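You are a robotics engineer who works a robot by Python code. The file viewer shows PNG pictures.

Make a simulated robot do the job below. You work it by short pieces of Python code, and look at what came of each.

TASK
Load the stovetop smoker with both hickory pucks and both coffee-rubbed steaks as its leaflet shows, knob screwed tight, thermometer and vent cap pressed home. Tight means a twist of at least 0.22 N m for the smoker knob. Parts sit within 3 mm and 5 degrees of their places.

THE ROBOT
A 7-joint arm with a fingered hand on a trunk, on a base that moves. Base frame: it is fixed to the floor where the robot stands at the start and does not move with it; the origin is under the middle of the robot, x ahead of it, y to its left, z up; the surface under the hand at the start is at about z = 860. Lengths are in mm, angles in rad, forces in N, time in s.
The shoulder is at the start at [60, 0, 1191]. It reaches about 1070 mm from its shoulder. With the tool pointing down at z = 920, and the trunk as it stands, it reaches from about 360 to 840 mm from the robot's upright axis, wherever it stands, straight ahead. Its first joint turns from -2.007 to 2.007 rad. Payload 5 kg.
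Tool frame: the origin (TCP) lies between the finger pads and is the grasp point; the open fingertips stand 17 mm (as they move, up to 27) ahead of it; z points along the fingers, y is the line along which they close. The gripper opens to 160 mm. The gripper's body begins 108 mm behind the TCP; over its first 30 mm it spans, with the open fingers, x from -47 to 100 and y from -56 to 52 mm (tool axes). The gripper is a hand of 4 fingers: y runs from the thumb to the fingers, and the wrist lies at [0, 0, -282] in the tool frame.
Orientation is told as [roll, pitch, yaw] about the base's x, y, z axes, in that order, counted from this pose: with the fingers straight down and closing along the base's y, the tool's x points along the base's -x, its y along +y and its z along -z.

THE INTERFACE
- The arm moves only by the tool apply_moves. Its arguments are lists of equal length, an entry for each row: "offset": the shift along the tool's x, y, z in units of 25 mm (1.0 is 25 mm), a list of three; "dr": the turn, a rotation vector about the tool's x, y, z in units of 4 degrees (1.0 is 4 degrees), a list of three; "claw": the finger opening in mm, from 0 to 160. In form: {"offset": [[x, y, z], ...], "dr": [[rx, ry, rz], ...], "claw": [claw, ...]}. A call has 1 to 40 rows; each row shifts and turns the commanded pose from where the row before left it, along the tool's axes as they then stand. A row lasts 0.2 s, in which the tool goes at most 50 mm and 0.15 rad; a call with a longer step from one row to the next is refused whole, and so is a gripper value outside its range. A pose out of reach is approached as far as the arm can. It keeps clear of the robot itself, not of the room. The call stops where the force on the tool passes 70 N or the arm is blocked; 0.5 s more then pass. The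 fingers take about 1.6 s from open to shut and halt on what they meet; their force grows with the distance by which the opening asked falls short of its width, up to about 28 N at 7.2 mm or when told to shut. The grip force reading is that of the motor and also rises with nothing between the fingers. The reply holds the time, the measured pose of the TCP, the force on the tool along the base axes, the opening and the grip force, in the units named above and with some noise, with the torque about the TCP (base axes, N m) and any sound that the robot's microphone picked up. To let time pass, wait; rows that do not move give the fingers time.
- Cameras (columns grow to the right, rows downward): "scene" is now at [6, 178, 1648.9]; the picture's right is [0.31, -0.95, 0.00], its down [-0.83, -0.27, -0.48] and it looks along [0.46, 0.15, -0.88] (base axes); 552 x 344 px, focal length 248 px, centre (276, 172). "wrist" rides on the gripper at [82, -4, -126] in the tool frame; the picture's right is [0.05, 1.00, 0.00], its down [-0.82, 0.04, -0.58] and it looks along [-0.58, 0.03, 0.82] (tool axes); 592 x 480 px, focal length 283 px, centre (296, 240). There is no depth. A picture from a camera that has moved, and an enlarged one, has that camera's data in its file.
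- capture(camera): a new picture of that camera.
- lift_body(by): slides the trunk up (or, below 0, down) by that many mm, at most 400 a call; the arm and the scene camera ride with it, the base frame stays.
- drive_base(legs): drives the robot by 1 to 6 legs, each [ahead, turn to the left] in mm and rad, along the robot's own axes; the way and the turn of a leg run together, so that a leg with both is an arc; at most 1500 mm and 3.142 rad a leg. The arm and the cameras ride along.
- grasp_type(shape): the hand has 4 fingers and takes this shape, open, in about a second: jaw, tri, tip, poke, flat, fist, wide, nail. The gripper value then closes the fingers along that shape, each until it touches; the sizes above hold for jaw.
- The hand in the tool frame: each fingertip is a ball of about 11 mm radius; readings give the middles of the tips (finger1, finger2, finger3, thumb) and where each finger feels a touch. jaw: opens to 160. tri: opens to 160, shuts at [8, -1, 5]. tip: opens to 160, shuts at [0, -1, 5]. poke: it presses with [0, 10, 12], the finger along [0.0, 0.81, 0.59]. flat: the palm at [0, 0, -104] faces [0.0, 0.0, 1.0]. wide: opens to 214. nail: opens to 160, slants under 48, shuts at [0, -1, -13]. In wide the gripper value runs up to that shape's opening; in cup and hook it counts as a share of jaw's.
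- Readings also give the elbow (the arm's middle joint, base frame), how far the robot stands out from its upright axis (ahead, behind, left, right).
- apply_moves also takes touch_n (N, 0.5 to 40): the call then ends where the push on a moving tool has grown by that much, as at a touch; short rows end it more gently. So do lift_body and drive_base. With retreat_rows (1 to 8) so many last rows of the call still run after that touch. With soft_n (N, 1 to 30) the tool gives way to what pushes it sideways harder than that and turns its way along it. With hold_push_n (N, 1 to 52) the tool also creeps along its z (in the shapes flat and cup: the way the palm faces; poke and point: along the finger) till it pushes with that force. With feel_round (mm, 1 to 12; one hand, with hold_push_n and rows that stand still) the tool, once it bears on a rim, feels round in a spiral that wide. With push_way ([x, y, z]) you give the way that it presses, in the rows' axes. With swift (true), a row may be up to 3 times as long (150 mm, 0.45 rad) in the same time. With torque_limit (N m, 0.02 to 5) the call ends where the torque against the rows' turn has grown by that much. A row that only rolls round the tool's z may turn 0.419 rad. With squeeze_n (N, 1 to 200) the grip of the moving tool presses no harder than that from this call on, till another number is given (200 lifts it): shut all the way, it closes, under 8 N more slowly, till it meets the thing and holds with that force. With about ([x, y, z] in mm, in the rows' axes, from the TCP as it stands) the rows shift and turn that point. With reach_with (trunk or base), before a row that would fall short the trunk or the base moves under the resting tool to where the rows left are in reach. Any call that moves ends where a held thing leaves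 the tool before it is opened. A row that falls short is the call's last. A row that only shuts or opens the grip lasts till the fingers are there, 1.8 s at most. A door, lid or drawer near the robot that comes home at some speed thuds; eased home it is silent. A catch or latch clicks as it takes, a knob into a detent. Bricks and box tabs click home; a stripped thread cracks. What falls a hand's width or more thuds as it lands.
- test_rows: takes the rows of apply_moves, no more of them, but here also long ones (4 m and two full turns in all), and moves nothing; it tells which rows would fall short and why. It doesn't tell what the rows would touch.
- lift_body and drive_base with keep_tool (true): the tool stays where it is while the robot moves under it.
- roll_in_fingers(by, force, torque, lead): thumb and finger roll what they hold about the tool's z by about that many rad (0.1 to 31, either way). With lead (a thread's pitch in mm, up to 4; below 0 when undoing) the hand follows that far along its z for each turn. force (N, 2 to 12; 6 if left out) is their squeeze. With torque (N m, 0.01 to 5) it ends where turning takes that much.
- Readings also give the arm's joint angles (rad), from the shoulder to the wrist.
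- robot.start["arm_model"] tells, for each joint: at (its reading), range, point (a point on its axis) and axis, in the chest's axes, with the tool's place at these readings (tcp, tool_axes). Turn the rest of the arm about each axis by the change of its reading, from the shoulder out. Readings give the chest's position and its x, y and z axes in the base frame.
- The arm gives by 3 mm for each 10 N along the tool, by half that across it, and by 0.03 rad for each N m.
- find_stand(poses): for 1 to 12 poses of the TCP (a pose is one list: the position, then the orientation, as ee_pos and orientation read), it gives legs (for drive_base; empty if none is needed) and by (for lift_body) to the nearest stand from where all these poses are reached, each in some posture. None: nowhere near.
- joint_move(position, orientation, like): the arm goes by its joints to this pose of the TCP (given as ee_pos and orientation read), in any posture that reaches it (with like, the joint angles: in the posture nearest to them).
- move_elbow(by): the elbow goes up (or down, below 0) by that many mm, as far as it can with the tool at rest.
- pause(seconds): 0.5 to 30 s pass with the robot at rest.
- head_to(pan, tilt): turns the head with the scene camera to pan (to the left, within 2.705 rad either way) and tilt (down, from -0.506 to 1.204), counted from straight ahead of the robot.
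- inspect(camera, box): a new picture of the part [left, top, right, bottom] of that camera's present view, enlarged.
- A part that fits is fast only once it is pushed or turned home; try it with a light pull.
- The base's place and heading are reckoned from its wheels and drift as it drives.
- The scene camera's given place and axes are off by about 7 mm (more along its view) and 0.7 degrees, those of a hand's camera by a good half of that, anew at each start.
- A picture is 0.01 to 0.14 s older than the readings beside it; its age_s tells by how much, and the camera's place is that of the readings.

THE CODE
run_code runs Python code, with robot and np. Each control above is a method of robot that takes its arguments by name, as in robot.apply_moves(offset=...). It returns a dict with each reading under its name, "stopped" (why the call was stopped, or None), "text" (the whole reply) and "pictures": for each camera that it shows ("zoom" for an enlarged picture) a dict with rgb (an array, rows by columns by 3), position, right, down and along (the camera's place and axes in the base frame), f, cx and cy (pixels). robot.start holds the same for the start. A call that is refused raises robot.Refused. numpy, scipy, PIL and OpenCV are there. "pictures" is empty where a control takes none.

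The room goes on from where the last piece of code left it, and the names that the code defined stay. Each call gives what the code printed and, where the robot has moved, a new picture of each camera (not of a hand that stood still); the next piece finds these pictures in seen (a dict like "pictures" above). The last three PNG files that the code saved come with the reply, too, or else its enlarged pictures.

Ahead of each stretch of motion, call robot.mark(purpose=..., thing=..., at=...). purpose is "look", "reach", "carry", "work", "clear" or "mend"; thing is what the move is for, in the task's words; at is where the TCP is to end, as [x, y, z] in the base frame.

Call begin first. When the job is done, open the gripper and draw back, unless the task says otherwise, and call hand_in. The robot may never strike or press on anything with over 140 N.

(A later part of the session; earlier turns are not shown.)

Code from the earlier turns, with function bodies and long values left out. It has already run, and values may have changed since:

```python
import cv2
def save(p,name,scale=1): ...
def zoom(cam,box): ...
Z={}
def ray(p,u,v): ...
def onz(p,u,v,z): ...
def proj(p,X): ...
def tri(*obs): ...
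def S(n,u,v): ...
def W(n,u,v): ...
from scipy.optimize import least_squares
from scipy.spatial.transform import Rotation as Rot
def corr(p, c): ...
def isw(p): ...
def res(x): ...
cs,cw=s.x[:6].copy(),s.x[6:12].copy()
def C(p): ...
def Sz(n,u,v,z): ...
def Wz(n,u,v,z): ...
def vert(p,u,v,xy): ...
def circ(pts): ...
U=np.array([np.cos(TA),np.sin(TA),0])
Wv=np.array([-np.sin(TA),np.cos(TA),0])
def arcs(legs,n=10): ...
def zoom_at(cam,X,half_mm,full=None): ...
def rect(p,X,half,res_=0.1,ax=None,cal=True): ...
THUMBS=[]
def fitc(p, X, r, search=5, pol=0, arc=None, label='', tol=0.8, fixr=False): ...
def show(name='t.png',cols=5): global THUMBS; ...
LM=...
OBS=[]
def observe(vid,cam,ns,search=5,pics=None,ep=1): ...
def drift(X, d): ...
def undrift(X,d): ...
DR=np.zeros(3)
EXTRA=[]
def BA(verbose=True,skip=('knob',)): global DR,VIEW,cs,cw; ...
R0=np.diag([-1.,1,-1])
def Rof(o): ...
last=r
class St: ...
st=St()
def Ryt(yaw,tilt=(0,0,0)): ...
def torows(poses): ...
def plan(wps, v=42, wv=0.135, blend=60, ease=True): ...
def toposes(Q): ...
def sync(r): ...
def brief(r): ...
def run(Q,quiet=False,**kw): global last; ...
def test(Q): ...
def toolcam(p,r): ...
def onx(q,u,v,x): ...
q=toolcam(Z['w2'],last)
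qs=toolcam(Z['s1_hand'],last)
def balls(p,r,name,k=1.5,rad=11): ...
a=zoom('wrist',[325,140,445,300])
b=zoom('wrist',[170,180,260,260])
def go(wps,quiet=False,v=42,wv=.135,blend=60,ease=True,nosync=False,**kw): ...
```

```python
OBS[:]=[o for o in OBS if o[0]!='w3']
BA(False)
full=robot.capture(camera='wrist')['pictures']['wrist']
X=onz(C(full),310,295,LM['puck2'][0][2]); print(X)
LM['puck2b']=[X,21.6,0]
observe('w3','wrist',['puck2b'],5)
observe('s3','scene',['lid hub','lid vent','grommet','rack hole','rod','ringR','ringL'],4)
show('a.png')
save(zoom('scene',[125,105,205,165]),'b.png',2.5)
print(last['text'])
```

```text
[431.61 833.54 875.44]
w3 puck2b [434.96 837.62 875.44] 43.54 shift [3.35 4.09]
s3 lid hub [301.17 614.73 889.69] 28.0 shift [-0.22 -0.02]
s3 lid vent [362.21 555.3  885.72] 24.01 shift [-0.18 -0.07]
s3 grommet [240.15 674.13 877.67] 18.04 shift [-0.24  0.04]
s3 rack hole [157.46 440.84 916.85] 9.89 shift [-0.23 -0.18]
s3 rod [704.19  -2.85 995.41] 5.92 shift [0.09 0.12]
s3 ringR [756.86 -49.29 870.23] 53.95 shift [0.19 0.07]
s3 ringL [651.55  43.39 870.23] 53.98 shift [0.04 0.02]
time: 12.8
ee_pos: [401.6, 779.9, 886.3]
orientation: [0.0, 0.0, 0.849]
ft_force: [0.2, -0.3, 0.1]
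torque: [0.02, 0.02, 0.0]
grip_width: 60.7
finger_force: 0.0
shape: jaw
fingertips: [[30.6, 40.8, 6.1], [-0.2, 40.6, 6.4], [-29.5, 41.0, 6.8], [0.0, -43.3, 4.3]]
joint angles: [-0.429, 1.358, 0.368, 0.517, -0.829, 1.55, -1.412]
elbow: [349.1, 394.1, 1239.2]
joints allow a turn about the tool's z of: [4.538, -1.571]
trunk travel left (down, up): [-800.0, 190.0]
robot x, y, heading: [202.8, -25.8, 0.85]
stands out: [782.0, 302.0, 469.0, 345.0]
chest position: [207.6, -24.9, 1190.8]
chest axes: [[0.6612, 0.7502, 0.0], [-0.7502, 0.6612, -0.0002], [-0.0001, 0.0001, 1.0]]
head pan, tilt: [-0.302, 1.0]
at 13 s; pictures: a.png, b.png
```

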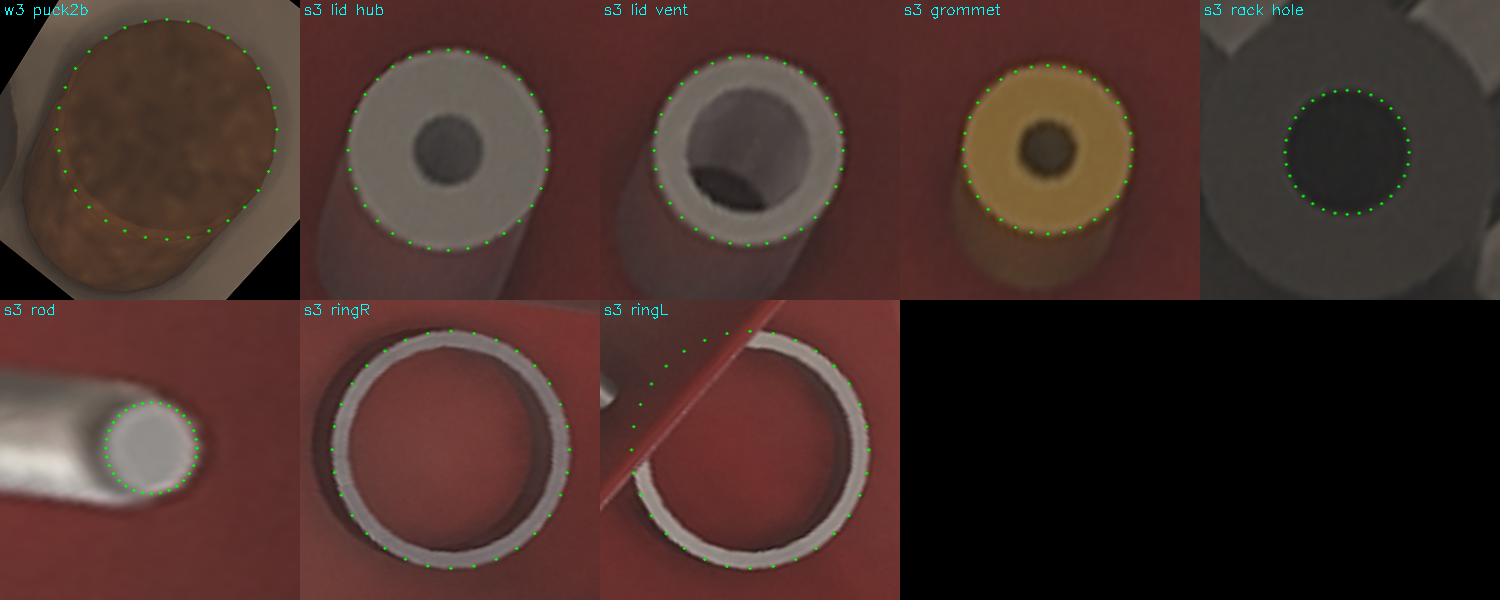

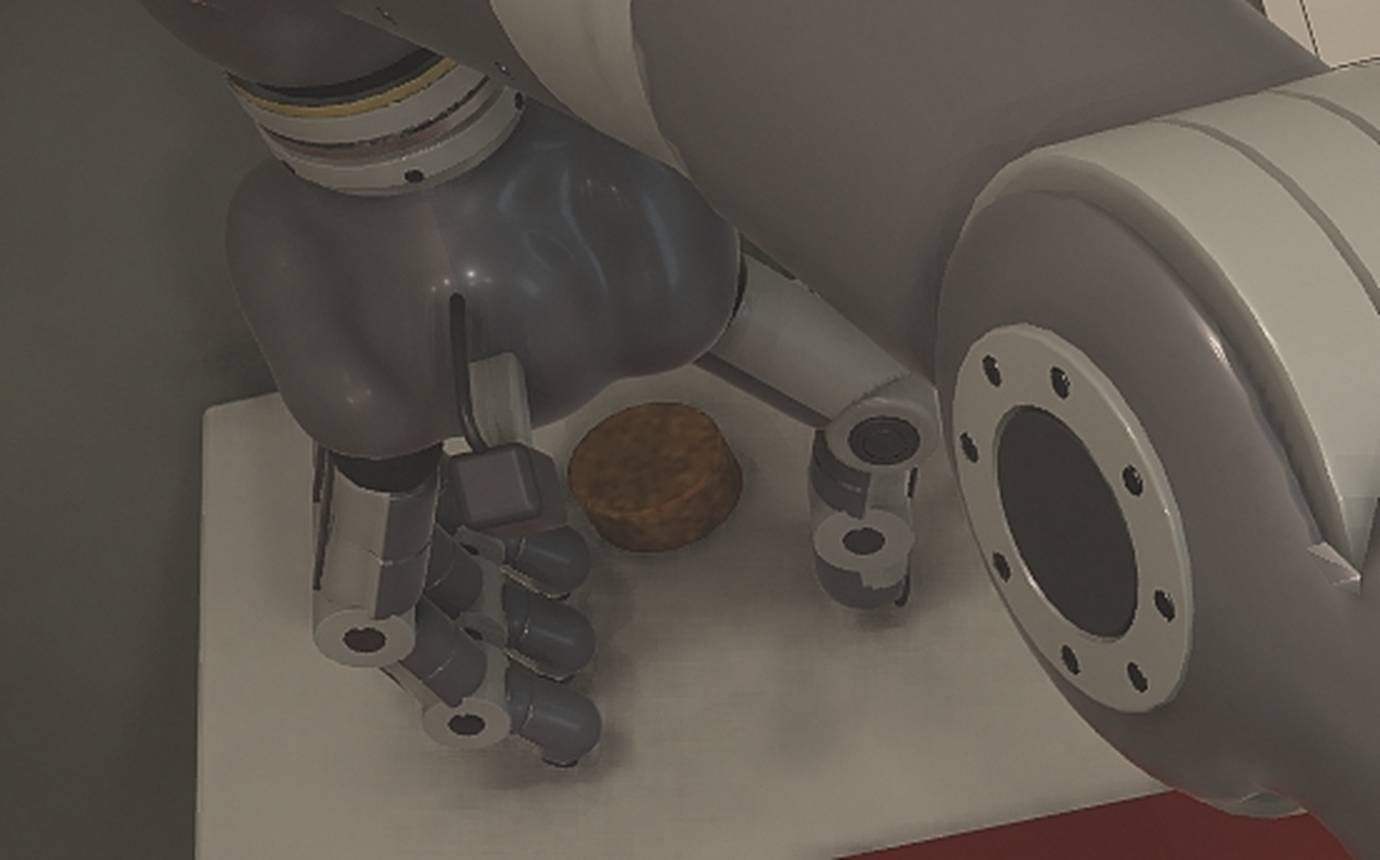

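```python
st.p=np.array([401.2,780.2,886.8]); st.yaw=.85; st.tilt=np.zeros(3); st.R=Ryt(.85)
def go(wps,quiet=False,v=42,wv=.135,blend=60,ease=True,**kw):
    wps=[w if len(w)>3 else tuple(w)+([0,0,0],) for w in wps]
    return run(plan(wps,v=v,wv=wv,blend=blend,ease=ease),quiet=quiet,**kw)
Y,d,o=fitc(OBS[[i for i,a in enumerate(OBS) if a[0]=='w3'][0]][3][0],[434.9,837.6,875.44],21.7,2,0,arc=(.9,1.7),fixr=True);print(Y,d);THUMBS.clear()
r=robot.test_rows(**torows([(np.array([434,836,880.]),Ryt(.85),60)])); print(r['text'])
ax=np.array([207.6,-24.9,0]); 
for z in (1040,1000,960,920,880,840,800):
    # tool pointing to the robot's left, tips just inside the platform's front right part
    zt_=-Wv*0.5-U*0.866; yt=np.array([0,0,1.]); xt=np.cross(yt,zt_); Rr=np.stack([np.cross(np.cross(zt_,[0,0,1.]),zt_),np.cross(zt_,[0,0,1.]),zt_],1)
    Rr[:,0]=np.cross(Rr[:,1],Rr[:,2])
    A=ax+Wv*330+U*450+[0,0,z];B=ax+Wv*110+U*110+[0,0,z]
    poses=[(ax+Wv*550+U*200+[0,0,1000],Ryt(-.3),0),(A,Rr,0)]+[(A+(B-A)*t,Rr,0) for t in np.linspace(.1,1,10)]
    try:
        r=robot.test_rows(**torows(poses)); print(z,r['text'][:600],'\n')
    except Exception as e: print(z,e)
```

```text
[434.97 837.68 875.44] 43.401558094819116
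would fall short: row 1 (row 1: the arm is stretched; short by 55.0 mm and 0.0 rad; no clear posture reaches the last pose from here; it does with the base 200.0 mm ahead and 0.0 to the left; it does with the tool turned by [0.524, 0.035, 0.0] rad about the base axes; with reach_with the robot looks for a place from which the rows are in reach)
fingertips at the last pose, as now bent (base frame): [[383.0, 841.0, 873.0], [403.0, 863.0, 873.0], [423.0, 886.0, 873.0], [466.0, 808.0, 875.0]]
1040 would fall short: row 2, 3, 4, 5, 6, 7, 8, 11, 12 (row 2: joint 6 at its end (1 is at the shoulder); short by 121.0 mm and 0.593 rad; the last pose is in reach with the trunk moved by -100.0 mm; with reach_with the robot looks for a place from which the rows are in reach)
fingertips at the last pose, as now bent (base frame): [[366.0, 26.0, 1069.0], [366.0, 26.0, 1039.0], [366.0, 26.0, 1009.0], [352.0, -57.0, 1039.0]] 

1000 would fall short: row 2, 3, 4, 5, 6, 7, 11, 12 (row 2: joint 6 at its end (1 is at the shoulder); short by 117.0 mm and 0.559 rad; the last pose is in reach with the trunk moved by 50.0 mm; with reach_with the robot looks for a place from which the rows are in reach)
fingertips at the last pose, as now bent (base frame): [[366.0, 26.0, 1029.0], [366.0, 26.0, 999.0], [366.0, 26.0, 969.0], [352.0, -57.0, 999.0]] 

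960 would fall short: row 2, 3, 4, 5, 6, 7, 12 (row 2: joint 6 at its end (1 is at the shoulder); short by 114.0 mm and 0.541 rad; another posture of the arm reaches the last pose; with reach_with the robot looks for a place from which the rows are in reach)
fingertips at the last pose, as now bent (base frame): [[366.0, 26.0, 989.0], [366.0, 26.0, 959.0], [366.0, 26.0, 929.0], [352.0, -57.0, 959.0]] 

920 would fall short: row 2, 3, 4, 5, 6, 7 (row 2: joint 6 at its end (1 is at the shoulder); short by 114.0 mm and 0.541 rad; another posture of the arm reaches the last pose; with reach_with the robot looks for a place from which the rows are in reach)
fingertips at the last pose, as now bent (base frame): [[366.0, 26.0, 949.0], [366.0, 26.0, 919.0], [366.0, 26.0, 889.0], [352.0, -57.0, 919.0]] 

880 would fall short: row 2, 3, 4, 5, 6 (row 2: joint 6 at its end (1 is at the shoulder); short by 115.0 mm and 0.524 rad; another posture of the arm reaches the last pose; with reach_with the robot looks for a place from which the rows are in reach)
fingertips at the last pose, as now bent (base frame): [[366.0, 26.0, 909.0], [366.0, 26.0, 879.0], [366.0, 26.0, 849.0], [352.0, -57.0, 879.0]] 

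840 would fall short: row 2, 3, 4, 5, 6 (row 2: joint 6 at its end (1 is at the shoulder); short by 120.0 mm and 0.524 rad; another posture of the arm reaches the last pose; with reach_with the robot looks for a place from which the rows are in reach)
fingertips at the last pose, as now bent (base frame): [[366.0, 26.0, 869.0], [366.0, 26.0, 839.0], [366.0, 26.0, 809.0], [352.0, -57.0, 839.0]] 

800 would fall short: row 2, 3, 4, 5, 6, 7 (row 2: joint 6 at its end (1 is at the shoulder); short by 126.0 mm and 0.524 rad; another posture of the arm reaches the last pose; with reach_with the robot looks for a place from which the rows are in reach)
fingertips at the last pose, as now bent (base frame): [[366.0, 26.0, 829.0], [366.0, 26.0, 799.0], [366.0, 26.0, 769.0], [352.0, -57.0, 799.0]]
at 13 s; pictures: scene, wrist
```

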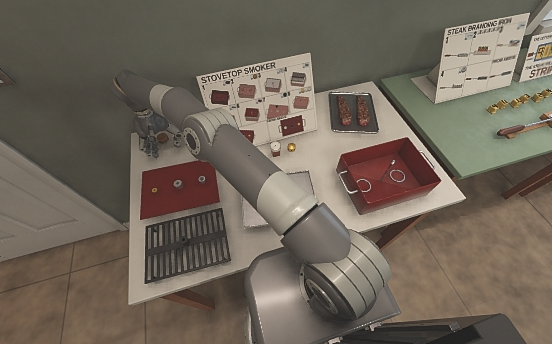

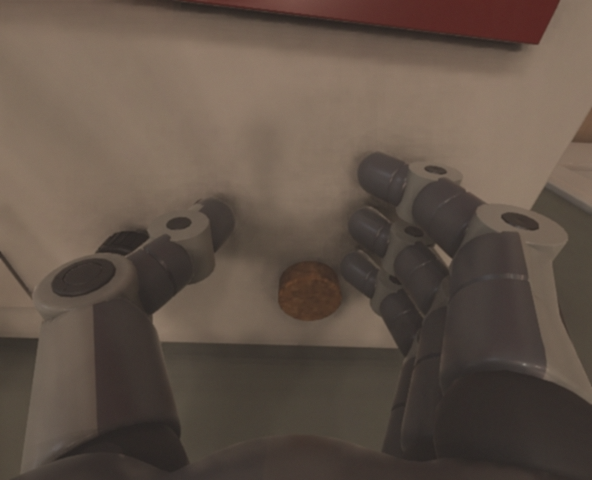

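```python
for z in (900,830):
  for fw,rt in [(110,0),(70,0),(20,0),(70,-110)]:
    B=ax+Wv*fw+U*rt+[0,0,z]; A=B-Rr[:,2]*300
    poses=[(ax+Wv*550+U*200+[0,0,1000],Ryt(-.3),0),(A,Rr,0),(B,Rr,0)]
    r=robot.test_rows(**torows(poses)); print(z,fw,rt,r['text'].split('\n')[0][:330],'\n')
```

```text
900 110 0 every row is in reach 

900 70 0 every row is in reach 

900 20 0 every row is in reach 

900 70 -110 would fall short: row 3 (row 3: the arm would meet the robot's body; short by 65.0 mm and 0.0 rad; another posture of the arm reaches the last pose; with reach_with the robot looks for a place from which the rows are in reach) 

830 110 0 every row is in reach 

830 70 0 every row is in reach 

830 20 0 every row is in reach 

830 70 -110 every row is in reach
at 13 s; pictures: scene, wrist
```

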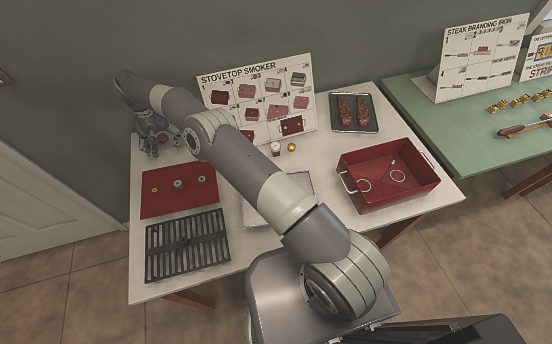

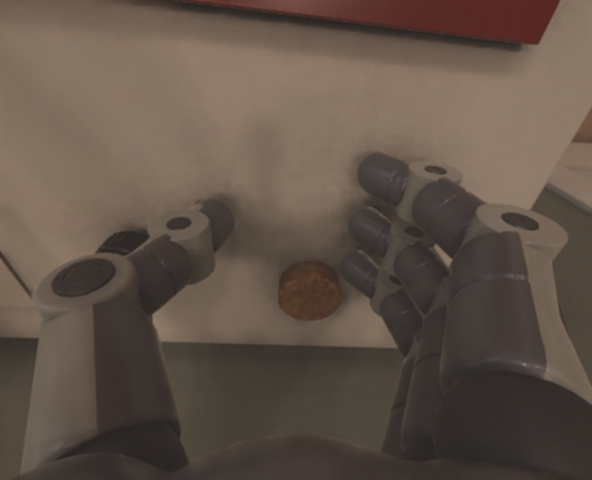

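```python
robot.mark(purpose='reach',thing='hickory puck',at=[434.5,837,879])
r=robot.drive_base(legs=[[80,0]],keep_tool=True); last=r; print(r['text'])
Y,d,o=fitc(zoom_at('wrist',LM['puck2b'][0],36),[434.9,837.6,875.44],21.7,8,0); print(Y,d); show('a.png')
```

```text
time: 15.0
ee_pos: [402.3, 782.1, 885.8]
orientation: [0.002, 0.0, 0.849]
ft_force: [0.0, 0.2, -0.2]
torque: [-0.04, 0.05, -0.01]
grip_width: 60.7
finger_force: 0.1
shape: jaw
fingertips: [[30.6, 40.8, 6.1], [-0.2, 40.6, 6.4], [-29.5, 41.0, 6.8], [0.0, -43.3, 4.3]]
joint angles: [-0.347, 1.094, 0.447, 1.1, -0.798, 1.223, -1.098]
elbow: [419.1, 423.9, 1336.9]
trunk travel left (down, up): [-799.0, 191.0]
robot x, y, heading: [259.6, 36.3, 0.848]
stands out: [714.0, 302.0, 469.0, 345.0]
chest position: [260.4, 37.9, 1189.8]
chest axes: [[0.6608, 0.7506, -0.0004], [-0.7506, 0.6608, -0.0003], [0.0001, 0.0005, 1.0]]
head pan, tilt: [-0.302, 1.0]
[434.22 838.72 875.44] 43.63560972751355
at 15 s; pictures: scene, wrist, a.png
```

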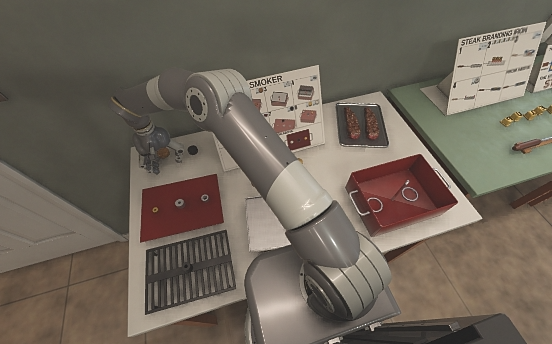

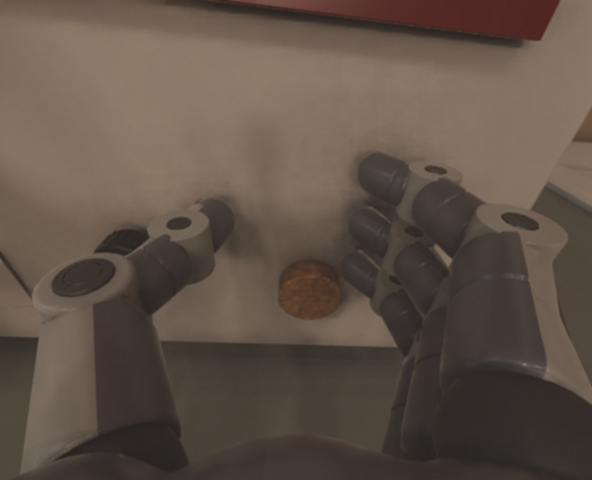

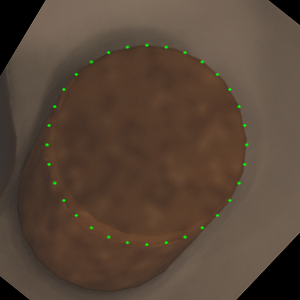

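```python
sync(last)
pk=np.array([433.8,838.2,0])
r=go([(pk-Wv*52+[0,0,887],.85,66),(pk+[0,0,882],.85,66)],v=15,blend=15,touch_n=4)
Y,d,o2=fitc(zoom_at('wrist',pk+[0,0,876],32),pk+[0,0,876],21.7,5,0); print(Y,d); show('a.png')
print(tri((C(o[0]),o[1],o[2]),(C(o2[0]),o2[1],o2[2])))
```

```text
time: 18.1
ee_pos: [431.8, 838.8, 881.1]
orientation: [0.0, 0.002, 0.849]
ft_force: [-0.2, 1.0, -0.3]
torque: [-0.01, -0.03, -0.01]
grip_width: 64.7
finger_force: 0.1
fingertips: [[30.7, 43.3, 6.1], [0.5, 43.1, 6.6], [-30.0, 42.3, 5.9], [0.7, -45.5, 3.0]]
joint angles: [-0.431, 1.321, 0.4, 0.611, -0.84, 1.492, -1.335]
joints allow a turn about the tool's z of: [4.538, -1.745]
meas-cmd [-2.   0.6 -0.9] [-0.09  0.08 -0.06] stopped None
[433.96 837.7  876.  ] 43.22266690898743
(array([433.38, 837.26, 877.04]), [0.15, 0.15])
at 18 s; pictures: scene, wrist, a.png
```

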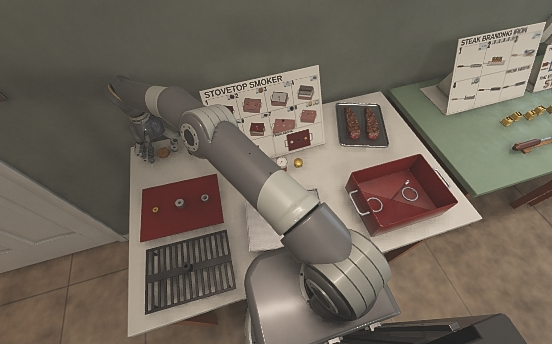

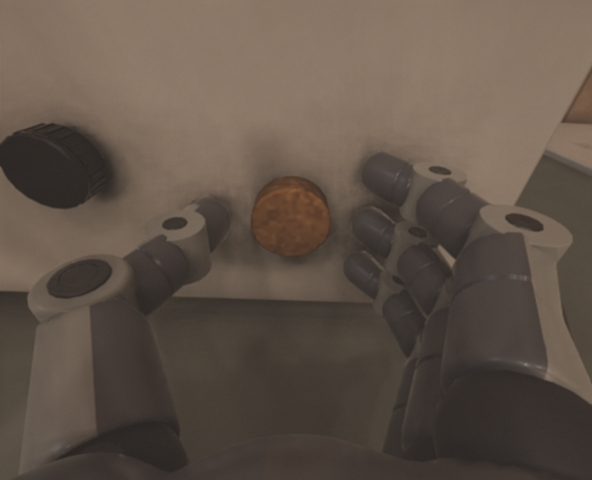

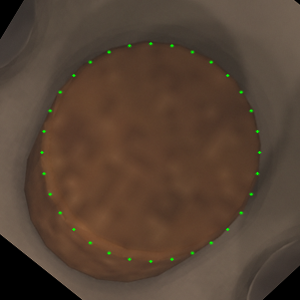

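```python
def hold(claw,n=1,dp=(0,0,0),**kw):
    Q=np.array([np.r_[st.p+np.array(dp,float),st.yaw,claw,st.tilt]]*n); return run(Q,**kw)
def nowpose():
    p=robot.capture(camera='wrist')['pictures']['wrist']; R=np.stack([p['right'],p['down'],p['along']],1)@RCT.T; a,_,b=np.linalg.svd(R);R=a@b
    return p['position']-R@PCT,R
# the camera's given mount, from the resting start pose
p_=robot.start['pictures']['wrist']; RCT=Rof([0.0004,0,0]).T@np.stack([p_['right'],p_['down'],p_['along']],1)
print(R0.T@(p_['position']-np.array(robot.start['ee_pos'])), RCT)
PCT=np.array([82.4,-4.,-125.3]); print(nowpose()[0])
Q=np.array([np.r_[st.p+d,st.yaw,c,0,0,0] for d,c in [([1,-.7,-1.5],58),([1.5,-1,-2.7],52),([1.5,-1,-2.7],30),([1.5,-1,-2.7],30),([1.5,-1,-2.7],30)]])
r=run(Q,squeeze_n=10)
```

```text
[  82.7   -4.3 -125. ] [[ 0.05 -0.82 -0.58]
 [ 1.    0.04  0.03]
 [ 0.   -0.58  0.82]]
[432.23 838.69 879.85]
time: 19.8
ee_pos: [434.7, 836.8, 879.3]
orientation: [0.002, 0.0, 0.849]
ft_force: [0.6, 0.1, 0.3]
mean force: [0.53, -0.18, 0.35]
torque: [0.01, 0.03, -0.01]
grip_width: 37.6
finger_force: 10.2
fingertips: [[30.4, 25.4, 5.6], [0.3, 31.5, 5.2], [-29.9, 25.0, 5.0], [0.7, -29.5, 2.8]]
touch: [-, [0.8, 25.4, 7.6], -, [-1.3, -19.1, 2.8]]
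joint angles: [-0.424, 1.318, 0.401, 0.627, -0.838, 1.478, -1.33]
joints allow a turn about the tool's z of: [4.538, -1.745]
meas-cmd [-0.6 -0.4  0. ] [ 0.08  0.09 -0.06] stopped None
at 20 s; pictures: scene, wrist
```

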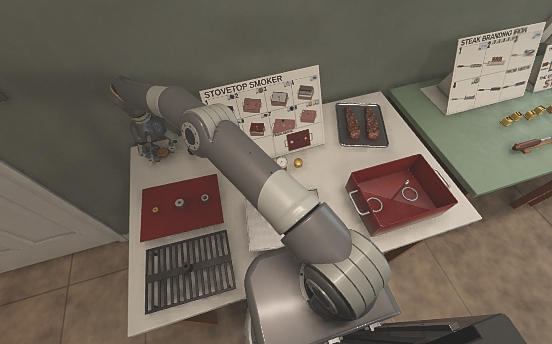

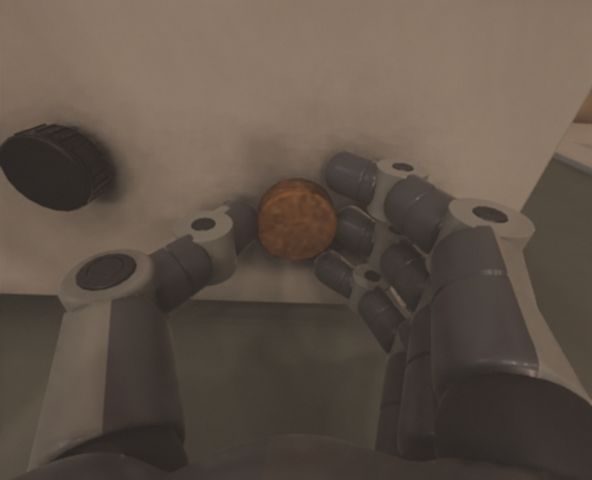

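```python
p_=last['pictures']['wrist']; R_=Rof(last['orientation']); PCT=R_.T@(p_['position']-np.array(last['ee_pos'])); RCT=R_.T@np.stack([p_['right'],p_['down'],p_['along']],1); print(PCT,RCT*1000)
def inhand(Xt,r,pol,search=5,arc=None,label='',fixr=False):
    # circle held at tool-frame place Xt; gives its tool-frame centre (at that tool z)
    P,R=nowpose(); X=P+R@np.array(Xt,float); Y,d,o=fitc(zoom_at('wrist',X,r+search+3),X,r,search,pol,arc=arc,label=label,fixr=fixr)
    return R.T@(Y-P),d
print(inhand([0,3,2.6],21.7,0,label='before'))
robot.mark(purpose='carry',thing='hickory puck',at=[651,43,885])
r=go([(st.p+[0,0,90]-Wv*25,.85,30)],v=30)
r=robot.drive_base(legs=[[-72,0]]); last=r; print(r['text'])
print(inhand([0,3,2.6],21.7,0,label='after')); show('a.png')
```

```text
Traceback (most recent call last):
  File "code24", line 2, in <module>
    p_=last['pictures']['wrist']; R_=Rof(last['orientation']); PCT=R_.T@(p_['position']-np.array(last['ee_pos'])); RCT=R_.T@np.stack([p_['right'],p_['down'],p_['along']],1); print(PCT,RCT*1000)
       ~~~~~~~~~~~~~~~~^^^^^^^^^
KeyError: 'wrist'
at 20 s; pictures: none, as the robot has not moved
```

```python
p_=seen['wrist']; R_=Rof(last['orientation']); print(R_.T@(p_['position']-np.array(last['ee_pos'])), R_.T@np.stack([p_['right'],p_['down'],p_['along']],1)*1000, RCT*1000)
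PCT=np.array([82.4,-4.1,-125.5])
def inhand(Xt,r,pol,search=5,arc=None,label='',fixr=False):
    # circle held at tool-frame place Xt; gives its tool-frame centre (at that tool z)
    P,R=nowpose(); X=P+R@np.array(Xt,float); Y,d,o=fitc(zoom_at('wrist',X,r+search+3),X,r,search,pol,arc=arc,label=label,fixr=fixr)
    return R.T@(Y-P),d
print(nowpose()[0],inhand([0,3,2.6],21.7,0,label='before'))
robot.mark(purpose='carry',thing='hickory puck',at=[651,43,885])
r=go([(st.p+[0,0,90]-Wv*25,.85,30)],v=30)
r=robot.drive_base(legs=[[-72,0]]); last=r; print(r['text'])
print(nowpose()[0],inhand([0,3,2.6],21.7,0,label='after')); show('a.png')
```

```text
[  81.87   -3.61 -123.61] [[  50.97 -815.18 -577.11]
 [ 998.67   42.34   28.5 ]
 [   1.3  -577.72  816.26]] [[  52.6  -815.1  -576.9 ]
 [ 998.7    43.03   30.37]
 [   0.1  -577.68  816.21]]
[434.9  837.35 877.41] (array([-1.92,  1.07,  2.6 ]), np.float64(43.53763269747176))
time: 21.4
ee_pos: [417.8, 817.7, 969.8]
orientation: [0.002, -0.001, 0.849]
ft_force: [0.1, -0.9, -0.4]
torque: [0.03, 0.0, 0.0]
grip_width: 34.8
finger_force: 9.8
fingertips: [[29.5, 21.8, 4.5], [0.3, 33.4, 6.7], [-30.0, 22.2, 5.0], [-0.2, -29.0, 3.9]]
touch: [-, [1.4, 24.3, 7.1], -, [-1.8, -17.3, 4.3]]
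joint angles: [-0.403, 1.103, 0.407, 0.824, -0.817, 1.51, -1.3]
joints allow a turn about the tool's z of: [4.712, -1.745]
meas-cmd [-0.99 -0.73  0.5 ] [ 0.12  0.05 -0.06] stopped None
time: 22.8
ee_pos: [369.6, 763.1, 969.6]
orientation: [0.0, 0.0, 0.849]
ft_force: [0.4, -0.4, -0.8]
torque: [0.0, 0.01, 0.01]
grip_width: 34.4
finger_force: 9.3
shape: jaw
fingertips: [[29.5, 21.8, 4.5], [0.3, 33.4, 6.7], [-30.0, 22.2, 5.0], [-0.2, -29.0, 3.9]]
touch: [-, [1.1, 23.8, 7.6], -, [-0.9, -18.4, 4.6]]
joint angles: [-0.405, 1.105, 0.405, 0.817, -0.819, 1.515, -1.302]
elbow: [350.8, 377.9, 1332.7]
trunk travel left (down, up): [-799.0, 191.0]
robot x, y, heading: [214.1, -20.0, 0.85]
stands out: [745.0, 302.0, 476.0, 345.0]
chest position: [212.6, -17.2, 1190.9]
chest axes: [[0.6611, 0.7503, -0.0004], [-0.7503, 0.6611, -0.0003], [0.0001, 0.0005, 1.0]]
head pan, tilt: [-0.302, 1.0]
[370.6  764.03 967.16] (array([-1.96,  1.38,  2.6 ]), np.float64(43.293016072353524))
at 23 s; pictures: scene, wrist, a.png
```

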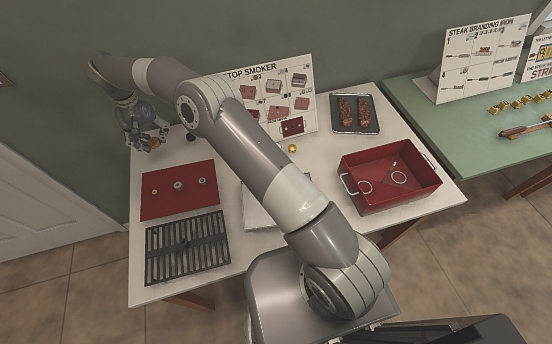

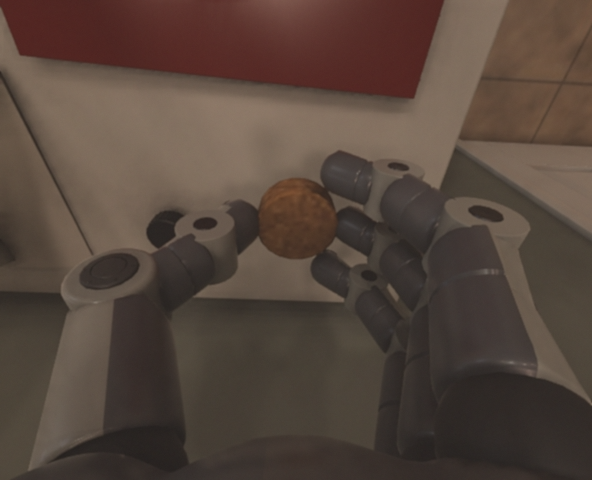

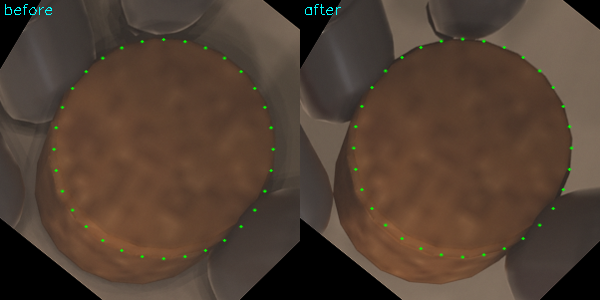

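```python
EP=2; DRS={0:DR.copy(),1:np.zeros(3)}
_obs=observe
def observe(vid,cam,ns,search=5,pics=None,ep=None): return _obs(vid,cam,ns,search,pics,EP if ep is None else ep)
def BA(verbose=True,skip=('knob','puck2b'),only=None):
    global cs,cw,VIEW
    ob=[o for o in OBS if o[2] not in skip]
    ns=sorted({o[2] for o in ob}); vs=sorted({o[0] for o in ob}); es=sorted(DRS); n0=12+3*len(es)
    def unpack(x):
        return x[:6],x[6:12],dict(zip(es,x[12:n0].reshape(-1,3))),dict(zip(ns,x[n0:n0+3*len(ns)].reshape(-1,3))),dict(zip(vs,x[n0+3*len(ns):].reshape(-1,6)))
    Rs=[]
    for (vid,ep,k,(p,u,v)) in ob:
        R=np.stack([p['right'],p['down'],p['along']],1); a,_,b=np.linalg.svd(R); Rs.append(a@b)
    Rs=np.array(Rs); pos=np.array([o[3][0]['position'] for o in ob]); nrm=np.array([[(u-p['cx'])/p['f'],(v-p['cy'])/p['f']] for _,_,_,(p,u,v) in ob])
    iv=np.array([vs.index(o[0]) for o in ob]); ik=np.array([ns.index(o[2]) for o in ob]); ie=np.array([es.index(o[1]) if o[1] in es else len(es) for o in ob])
    isW=np.array([v[0]=='w' for v in vs]); sg=np.array([.25 if ('puck' in o[2]) else .08 for o in ob])
    sv=np.where(isW[:,None],[.4,.4,.4,.001,.001,.001],[.3,.3,.3,.001,.001,.001]); L0=np.array([LM[k][0] for k in ns])
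    def f(x,det=False):
        a,b,d,P,V=unpack(x); Vv=x[n0+3*len(ns):].reshape(-1,6); Pp=x[n0:n0+3*len(ns)].reshape(-1,3); D=np.vstack([x[12:n0].reshape(-1,3),np.zeros(3)])[ie]
        c=np.where(isW[:,None],b,a)+Vv; Rc=Rot.from_rotvec(c[:,3:]).as_matrix()[iv]; t=c[iv,:3]
        X=Pp[ik].copy(); Y=X[:,:2]-D[:,:2]-400; co,si=np.cos(D[:,2]),np.sin(D[:,2]); X[:,0]=co*Y[:,0]+si*Y[:,1]+400; X[:,1]=-si*Y[:,0]+co*Y[:,1]+400
        Y=np.einsum('nji,nj->ni',Rc,np.einsum('nji,nj->ni',Rs,X-pos)-t); E=Y[:,:2]-Y[:,2:]*nrm
        r=[a/[5,5,9,.009,.009,.009],b/[3,3,5,.005,.005,.005],(x[12:n0].reshape(-1,3)/[10,10,.01]).ravel(),(Vv/sv).ravel(),(E/(sg+Y[:,2]*1.2e-4)[:,None]).ravel(),((Pp-L0)/[60,60,30]).ravel(),[(P['puck1'][2]-P['puck2'][2])/.2]]+[np.atleast_1d(g(P)) for g in EXTRA]
        r=np.concatenate(r); return (r,E) if det else r
    x0=np.r_[cs,cw,np.concatenate([DRS[e] for e in es]),L0.ravel(),np.zeros(6*len(vs))]
    sc=np.r_[[1,1,1,.001,.001,.001]*2,[1,1,.001]*len(es),np.ones(3*len(ns)),[1,1,1,.001,.001,.001]*len(vs)]
    s=least_squares(f,x0,x_scale=sc,max_nfev=15); s=least_squares(f,s.x,x_scale=sc,loss='soft_l1',f_scale=2,max_nfev=25)
    a,b,d,P,V=unpack(s.x); cs,cw,VIEW=a.copy(),b.copy(),V; DRS.update({e:d[e].copy() for e in es})
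    sd=np.sqrt(np.diag(np.linalg.inv(s.jac.T@s.jac))); sP=unpack(sd)[3]
    for k in ns: LM[k][0]=P[k].copy()
    if verbose:
        print('cost',round(s.cost,1),'n',len(ob),'cs',cs[:3],np.degrees(cs[3:]),'cw',cw[:3],np.degrees(cw[3:]),'sd',sd[6:9],np.degrees(sd[9:12]),'drift',{e:(DRS[e][:2],round(np.degrees(DRS[e][2]),2)) for e in es})
        for k in ns:
            if only is None or k in only: print('  ',k,P[k],sP[k])
        for o,e in zip(ob,f(s.x,True)[1]):
            if np.linalg.norm(e)>.4: print('  big',o[0],o[2],e)
        for v in vs:
            if np.abs(V[v]/sv[vs.index(v)]).max()>1.5: print('  view',v,V[v][:3],np.degrees(V[v][3:]))
observe('s4','scene',['lid hub','lid vent','grommet','rack hole','rod','ringR','ringL'],5); THUMBS.clear()
BA()
sync(last); st.p=np.array(last['ee_pos'])+[.5,.4,-.3]; st.tilt=np.zeros(3); st.yaw=.85; st.R=Ryt(.85)
rl=LM['ringL'][0]; yawL=np.arctan2(*(LM['ringR'][0]-rl)[1::-1]); print(yawL)
wps=[(U*-150+Wv*660+[0,0,1030],.55,30),(U*200+Wv*540+[0,0,1040],-.1,30),([rl[0],rl[1],1040],yawL,30),([rl[0],rl[1],985],yawL,30)]
r=test(plan([w+([0,0,0],) for w in wps+[([rl[0],rl[1],885],yawL,30)]]))
```

```text
s4 lid hub [301.43 615.51 889.69] 28.0 shift [0.04 0.76]
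s4 lid vent [362.43 556.04 885.72] 24.07 shift [0.04 0.67]
s4 grommet [240.36 674.7  877.67] 18.04 shift [-0.02  0.61]
s4 rack hole [157.73 441.5  916.85] 9.89 shift [0.04 0.49]
s4 rod [704.57  -2.15 995.41] 5.97 shift [0.48 0.83]
s4 ringR [757.19 -48.52 870.23] 53.96 shift [0.52 0.84]
s4 ringL [651.91  44.14 870.23] 53.94 shift [0.39 0.77]
cost 3.3 n 49 cs [-3.06  2.34 -4.99] [ 0.09 -0.58  0.06] cw [1.06 0.43 1.38] [-0.18 -0.15  0.17] sd [1.84 2.43 3.6 ] [0.1  0.09 0.14] drift {0: (array([ 2.79, -0.01]), np.float64(0.05)), 1: (array([0.08, 0.61]), np.float64(0.02))}
   grommet [240.53 674.87 876.86] [2.14 3.16 4.97]
   lid hub [301.56 615.54 888.91] [2.21 2.91 4.85]
   lid vent [362.59 556.2  884.87] [2.34 2.71 4.88]
   puck1 [519.03 445.34 874.71] [2.86 2.44 4.9 ]
   puck2 [404.35 782.97 874.71] [2.69 3.52 4.9 ]
   rack hole [157.94 441.75 915.92] [1.79 2.29 4.76]
   ringL [652.05  44.38 869.19] [4.08 2.4  5.7 ]
   ringR [757.3  -48.28 869.19] [4.78 2.88 5.7 ]
   rod [704.68  -1.92 994.37] [4.43 2.61 5.02]
   therm [616.34 396.86 910.11] [3.29 2.44 4.82]
   tray hole [442.49 278.18 903.86] [2.52 2.02 4.74]
-0.7218916809874757
25 every row is in reach
fingertips at the last pose, as now bent (base frame): [[643.0, 81.0, 881.0], [672.0, 68.0, 879.0], [688.0, 41.0, 881.0], [631.0, 22.0, 882.0]]
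at 23 s; pictures: scene, wrist, 142_zoom.png, 143_zoom.png, 144_zoom.png
```

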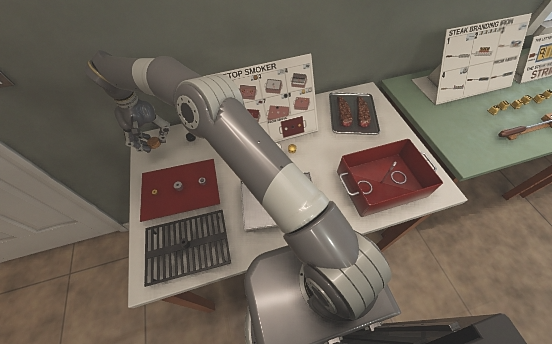

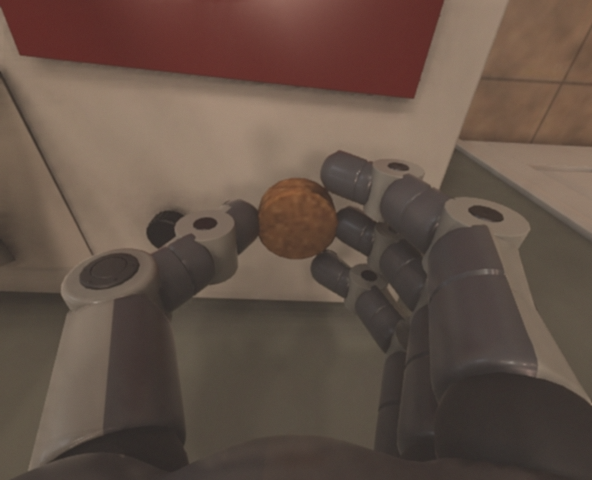

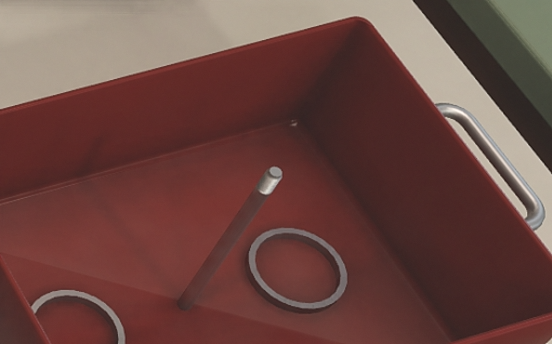

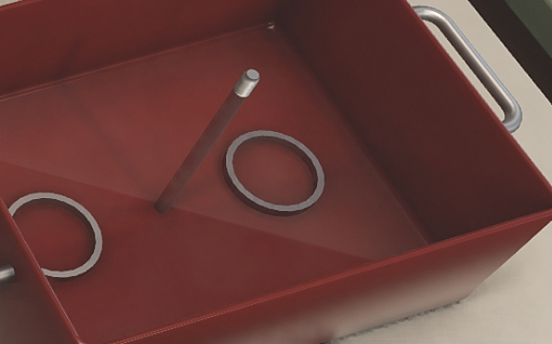

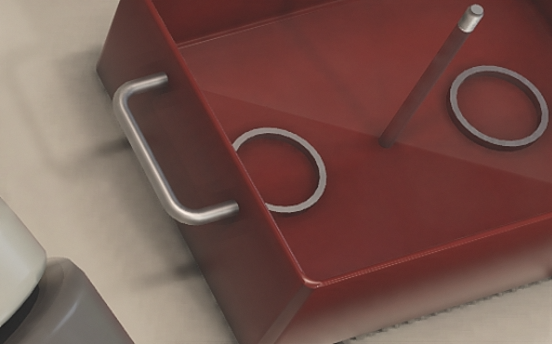

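```python
EXTRA.append(lambda P:(P['puck1'][2]-876.3)/1.)
r=go(wps[:2]+[([rl[0]-1.5,rl[1],1020],yawL,30)],blend=150)
observe('w5','wrist',['ringL','rod'],5); print(inhand([-2,1.4,2.6],21.7,0,label='puck')); show('a.png')
BA(only=['ringL','ringR','rod']); print(nowpose()[0])
```

```text
time: 27.7
ee_pos: [650.4, 44.4, 1020.3]
orientation: [0.001, 0.005, -0.725]
ft_force: [0.4, 0.8, 0.0]
torque: [-0.05, -0.01, 0.01]
grip_width: 34.4
finger_force: 10.0
fingertips: [[29.5, 21.8, 4.5], [0.3, 32.7, 7.5], [-30.0, 22.2, 5.0], [-0.2, -29.0, 3.9]]
touch: [-, [0.2, 23.8, 6.2], -, [-1.1, -17.8, 3.9]]
joint angles: [0.661, 0.168, -0.159, 2.231, -0.185, 0.869, -1.077]
joints allow a turn about the tool's z of: [6.283, -1.92]
meas-cmd [-0.15  0.02  0.3 ] [ 0.23  0.18 -0.18] stopped None
w5 ringL [651.9   44.15 869.19] 53.74 shift [-0.15 -0.24]
w5 rod [704.17  -1.79 994.37] 5.95 shift [-0.51  0.12]
(array([-1.71,  1.41,  2.6 ]), np.float64(43.62152192173917))
cost 3.5 n 51 cs [-3.16  1.79 -6.14] [ 0.07 -0.59  0.08] cw [1.18 0.97 0.13] [-0.17 -0.14  0.19] sd [1.4  1.95 1.24] [0.08 0.09 0.13] drift {0: (array([ 2.75, -0.22]), np.float64(0.05)), 1: (array([0.04, 0.64]), np.float64(0.02))}
   ringL [652.01  44.33 869.61] [1.5  1.39 1.68]
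   ringR [757.3  -48.43 869.61] [1.9  1.62 1.68]
   rod [704.66  -2.02 994.92] [1.7  1.51 1.68]
[ 651.92   43.   1019.11]
at 28 s; pictures: scene, wrist, a.png
```

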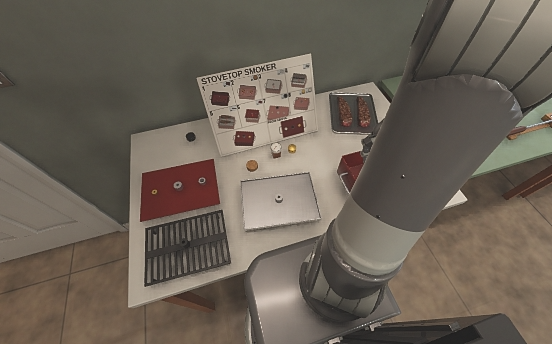

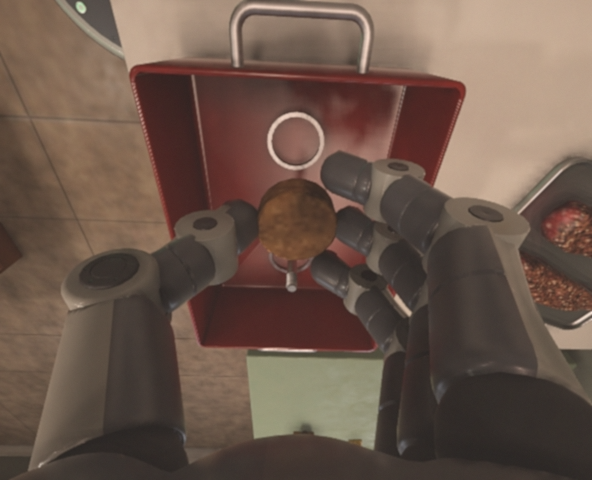

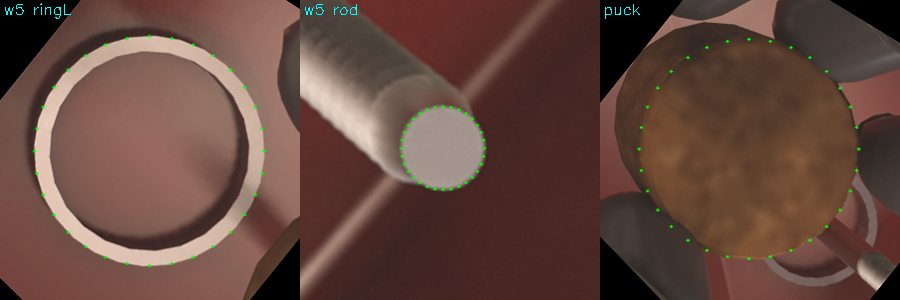

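```python
Z['s5_p5']=zoom('scene',[205,102,255,134]); Z['s5_p6']=zoom('scene',[230,96,280,128]); Z['s5_leaf']=zoom('scene',[190,50,325,160]); Z['s5_tray']=zoom('scene',[232,165,328,237])
Z['s5_small']=zoom('scene',[242,135,304,175]); Z['s5_rack']=zoom('scene',[135,203,240,292]); Z['s5_lid']=zoom('scene',[130,152,230,228]); Z['s5_knob']=zoom('scene',[170,123,212,150])
Z['w5']=robot.capture(camera='wrist')['pictures']['wrist']; Z['w5_pan']=zoom('wrist',[120,50,480,360])
observe('s5','scene',['tray hole','therm','puck1','lid hub','rack hole'],3); THUMBS.clear()
tgt=LM['ringL'][0]-1.7*U-1.4*Wv; tgt[2]=894
r=go([(tgt+[-.5,.5,0],yawL,30)],v=25,touch_n=None) if False else go([(tgt+[-.5,.5,0],yawL,30)],v=20)
print(nowpose()[0],tgt)
save(zoom('wrist',[230,150,370,290]),'a.png',1.6)
```

```text
s5 tray hole [441.92 278.14 905.26] 9.8 shift [-0.03 -0.  ]
s5 therm [615.65 396.79 911.48] 3.65 shift [-0.12  0.04]
s5 puck1 [518.42 445.21 876.19] 43.68 shift [-0.03 -0.02]
s5 lid hub [301.11 615.43 890.42] 28.04 shift [-0.01  0.  ]
s5 rack hole [157.44 441.77 917.43] 9.86 shift [-0.09  0.04]
time: 29.9
ee_pos: [647.7, 44.5, 895.0]
orientation: [-0.001, 0.003, -0.725]
ft_force: [0.4, -0.2, -1.0]
torque: [0.02, 0.0, -0.01]
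grip_width: 34.4
finger_force: 9.5
fingertips: [[29.5, 21.8, 4.5], [0.3, 32.7, 7.5], [-30.0, 22.2, 5.0], [-0.2, -29.0, 3.9]]
touch: [-, [0.8, 24.6, 5.2], -, [-1.2, -17.5, 3.3]]
joint angles: [0.73, 0.449, -0.086, 2.285, -0.023, 0.476, -1.016]
joints allow a turn about the tool's z of: [5.76, -2.793]
meas-cmd [-1.6  -0.41  1.  ] [ 0.07  0.17 -0.18] stopped None
[648.1   44.16 892.52] [649.8   44.41 894.  ]
at 30 s; pictures: scene, wrist, a.png
```

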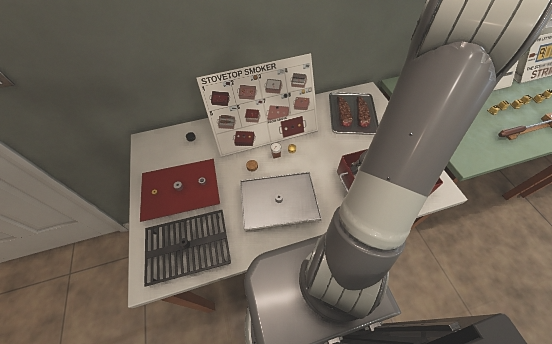

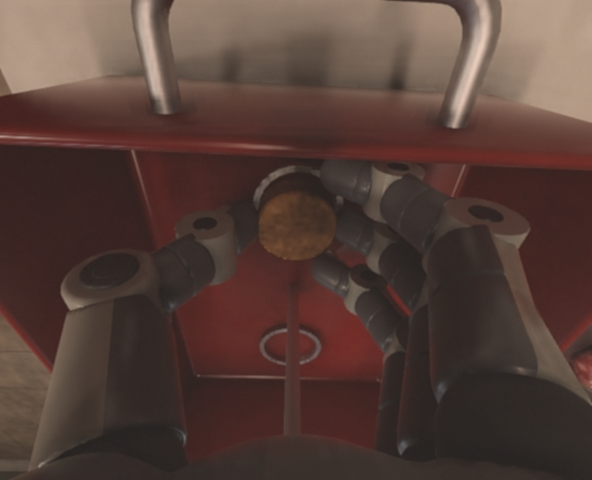

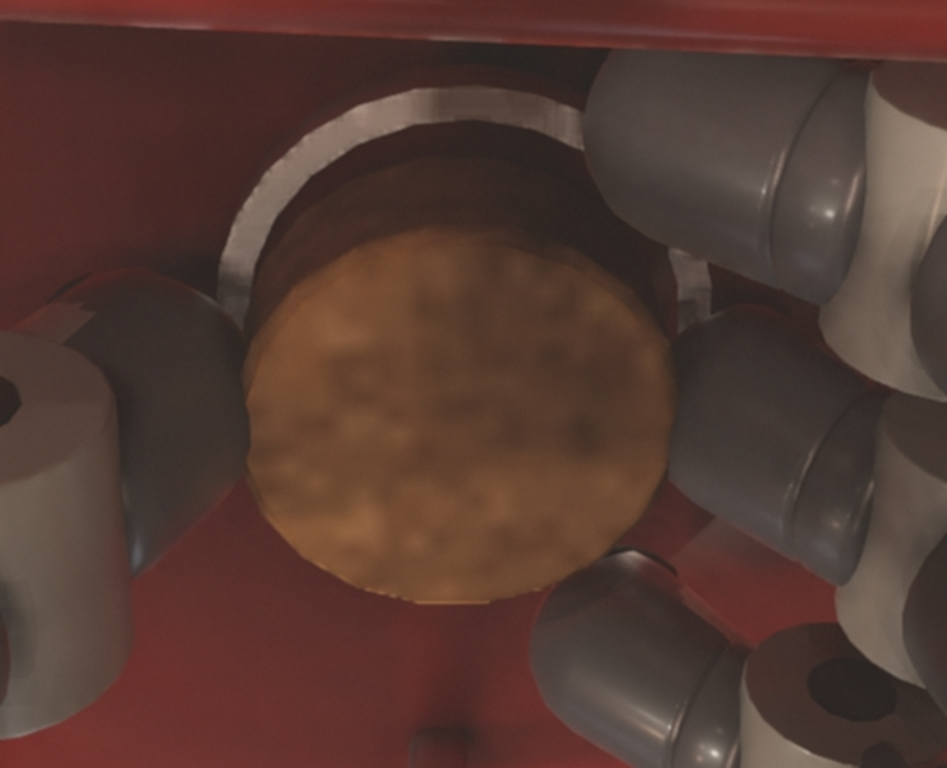

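```python
p=zoom('wrist',[230,150,370,290]); P,R=nowpose(); a0=np.arctan2(-U[1],-U[0])
print('ring',fitc(p,LM['ringL'][0],27,3,-1,arc=(a0+.45,.9),label='ring',fixr=True)[:2],LM['ringL'][0])
for zt_ in (1,2.5):
    X=P+R@[-1.7,1.4,zt_]; print('top',zt_,fitc(p,X,21.7,3,0,label='top')[:2])
    X=P+R@[-1.7,1.4,zt_+17.8]; print('bot',fitc(p,X,21.7,2,0,arc=(a0+.3,.9),label='bot',fixr=True)[:2])
observe('w6','wrist',['ringR'],3)
show('a.png',3)
```

```text
ring (array([650.93,  44.95, 869.61]), np.float64(53.99979547358741)) [652.01  44.33 869.61]
top 1 (array([650.09,  43.94, 891.51]), np.float64(42.85530682137072))
bot (array([649.09,  46.42, 873.71]), np.float64(45.36476912704681))
top 2.5 (array([650.82,  43.35, 890.01]), np.float64(43.37155060140575))
bot (array([648.56,  46.5 , 872.21]), np.float64(43.40089041476859))
w6 ringR [755.74 -47.57 869.61] 53.79 shift [-1.55  0.86]
at 30 s; pictures: a.png
```

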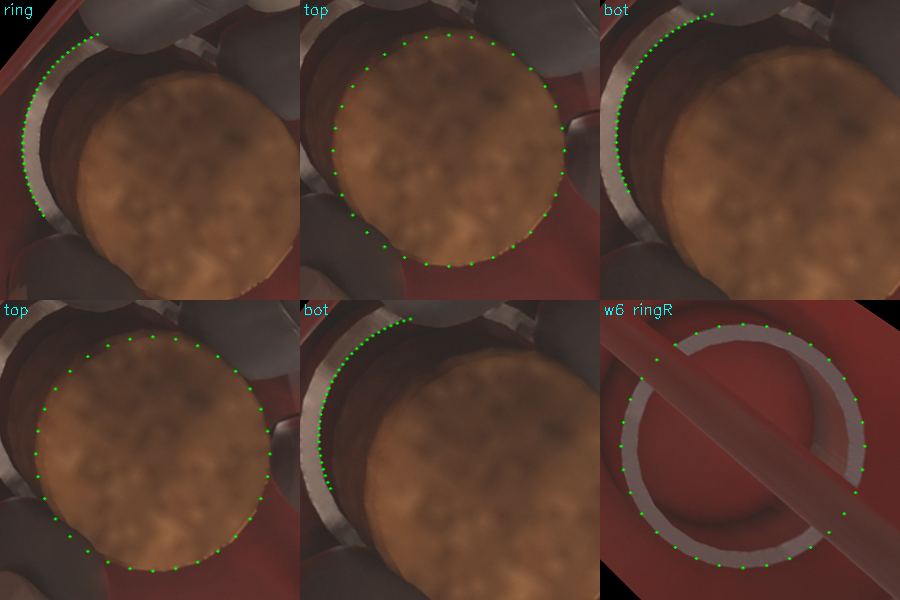

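```python
b=st.p+[.4,1.3,0]
Q=np.array([np.r_[b+[0,0,-dz],st.yaw,30,0,0,0] for dz in (0.5,1.5,3,4.5,6,7.5,8.5,9.5)])
r=run(Q,touch_n=3); print(nowpose()[0])
save(zoom('wrist',[230,150,370,290]),'a.png',1.6)
```

```text
time: 31.7
ee_pos: [648.1, 45.7, 887.2]
orientation: [0.001, 0.003, -0.725]
ft_force: [1.0, -1.2, 1.0]
torque: [0.01, -0.02, -0.04]
grip_width: 34.4
finger_force: 10.3
fingertips: [[29.5, 21.8, 4.5], [0.3, 32.7, 7.5], [-30.0, 22.2, 5.0], [-0.2, -29.0, 3.9]]
touch: [-, [1.0, 24.3, 7.3], -, [-1.8, -19.0, 3.4]]
joint angles: [0.73, 0.471, -0.082, 2.283, -0.014, 0.452, -1.007]
joints allow a turn about the tool's z of: [5.76, -2.793]
meas-cmd [-1.6  -0.51  2.7 ] [ 0.16  0.09 -0.18] stopped None
[649.1   44.48 884.8 ]
at 32 s; pictures: scene, wrist, a.png
```

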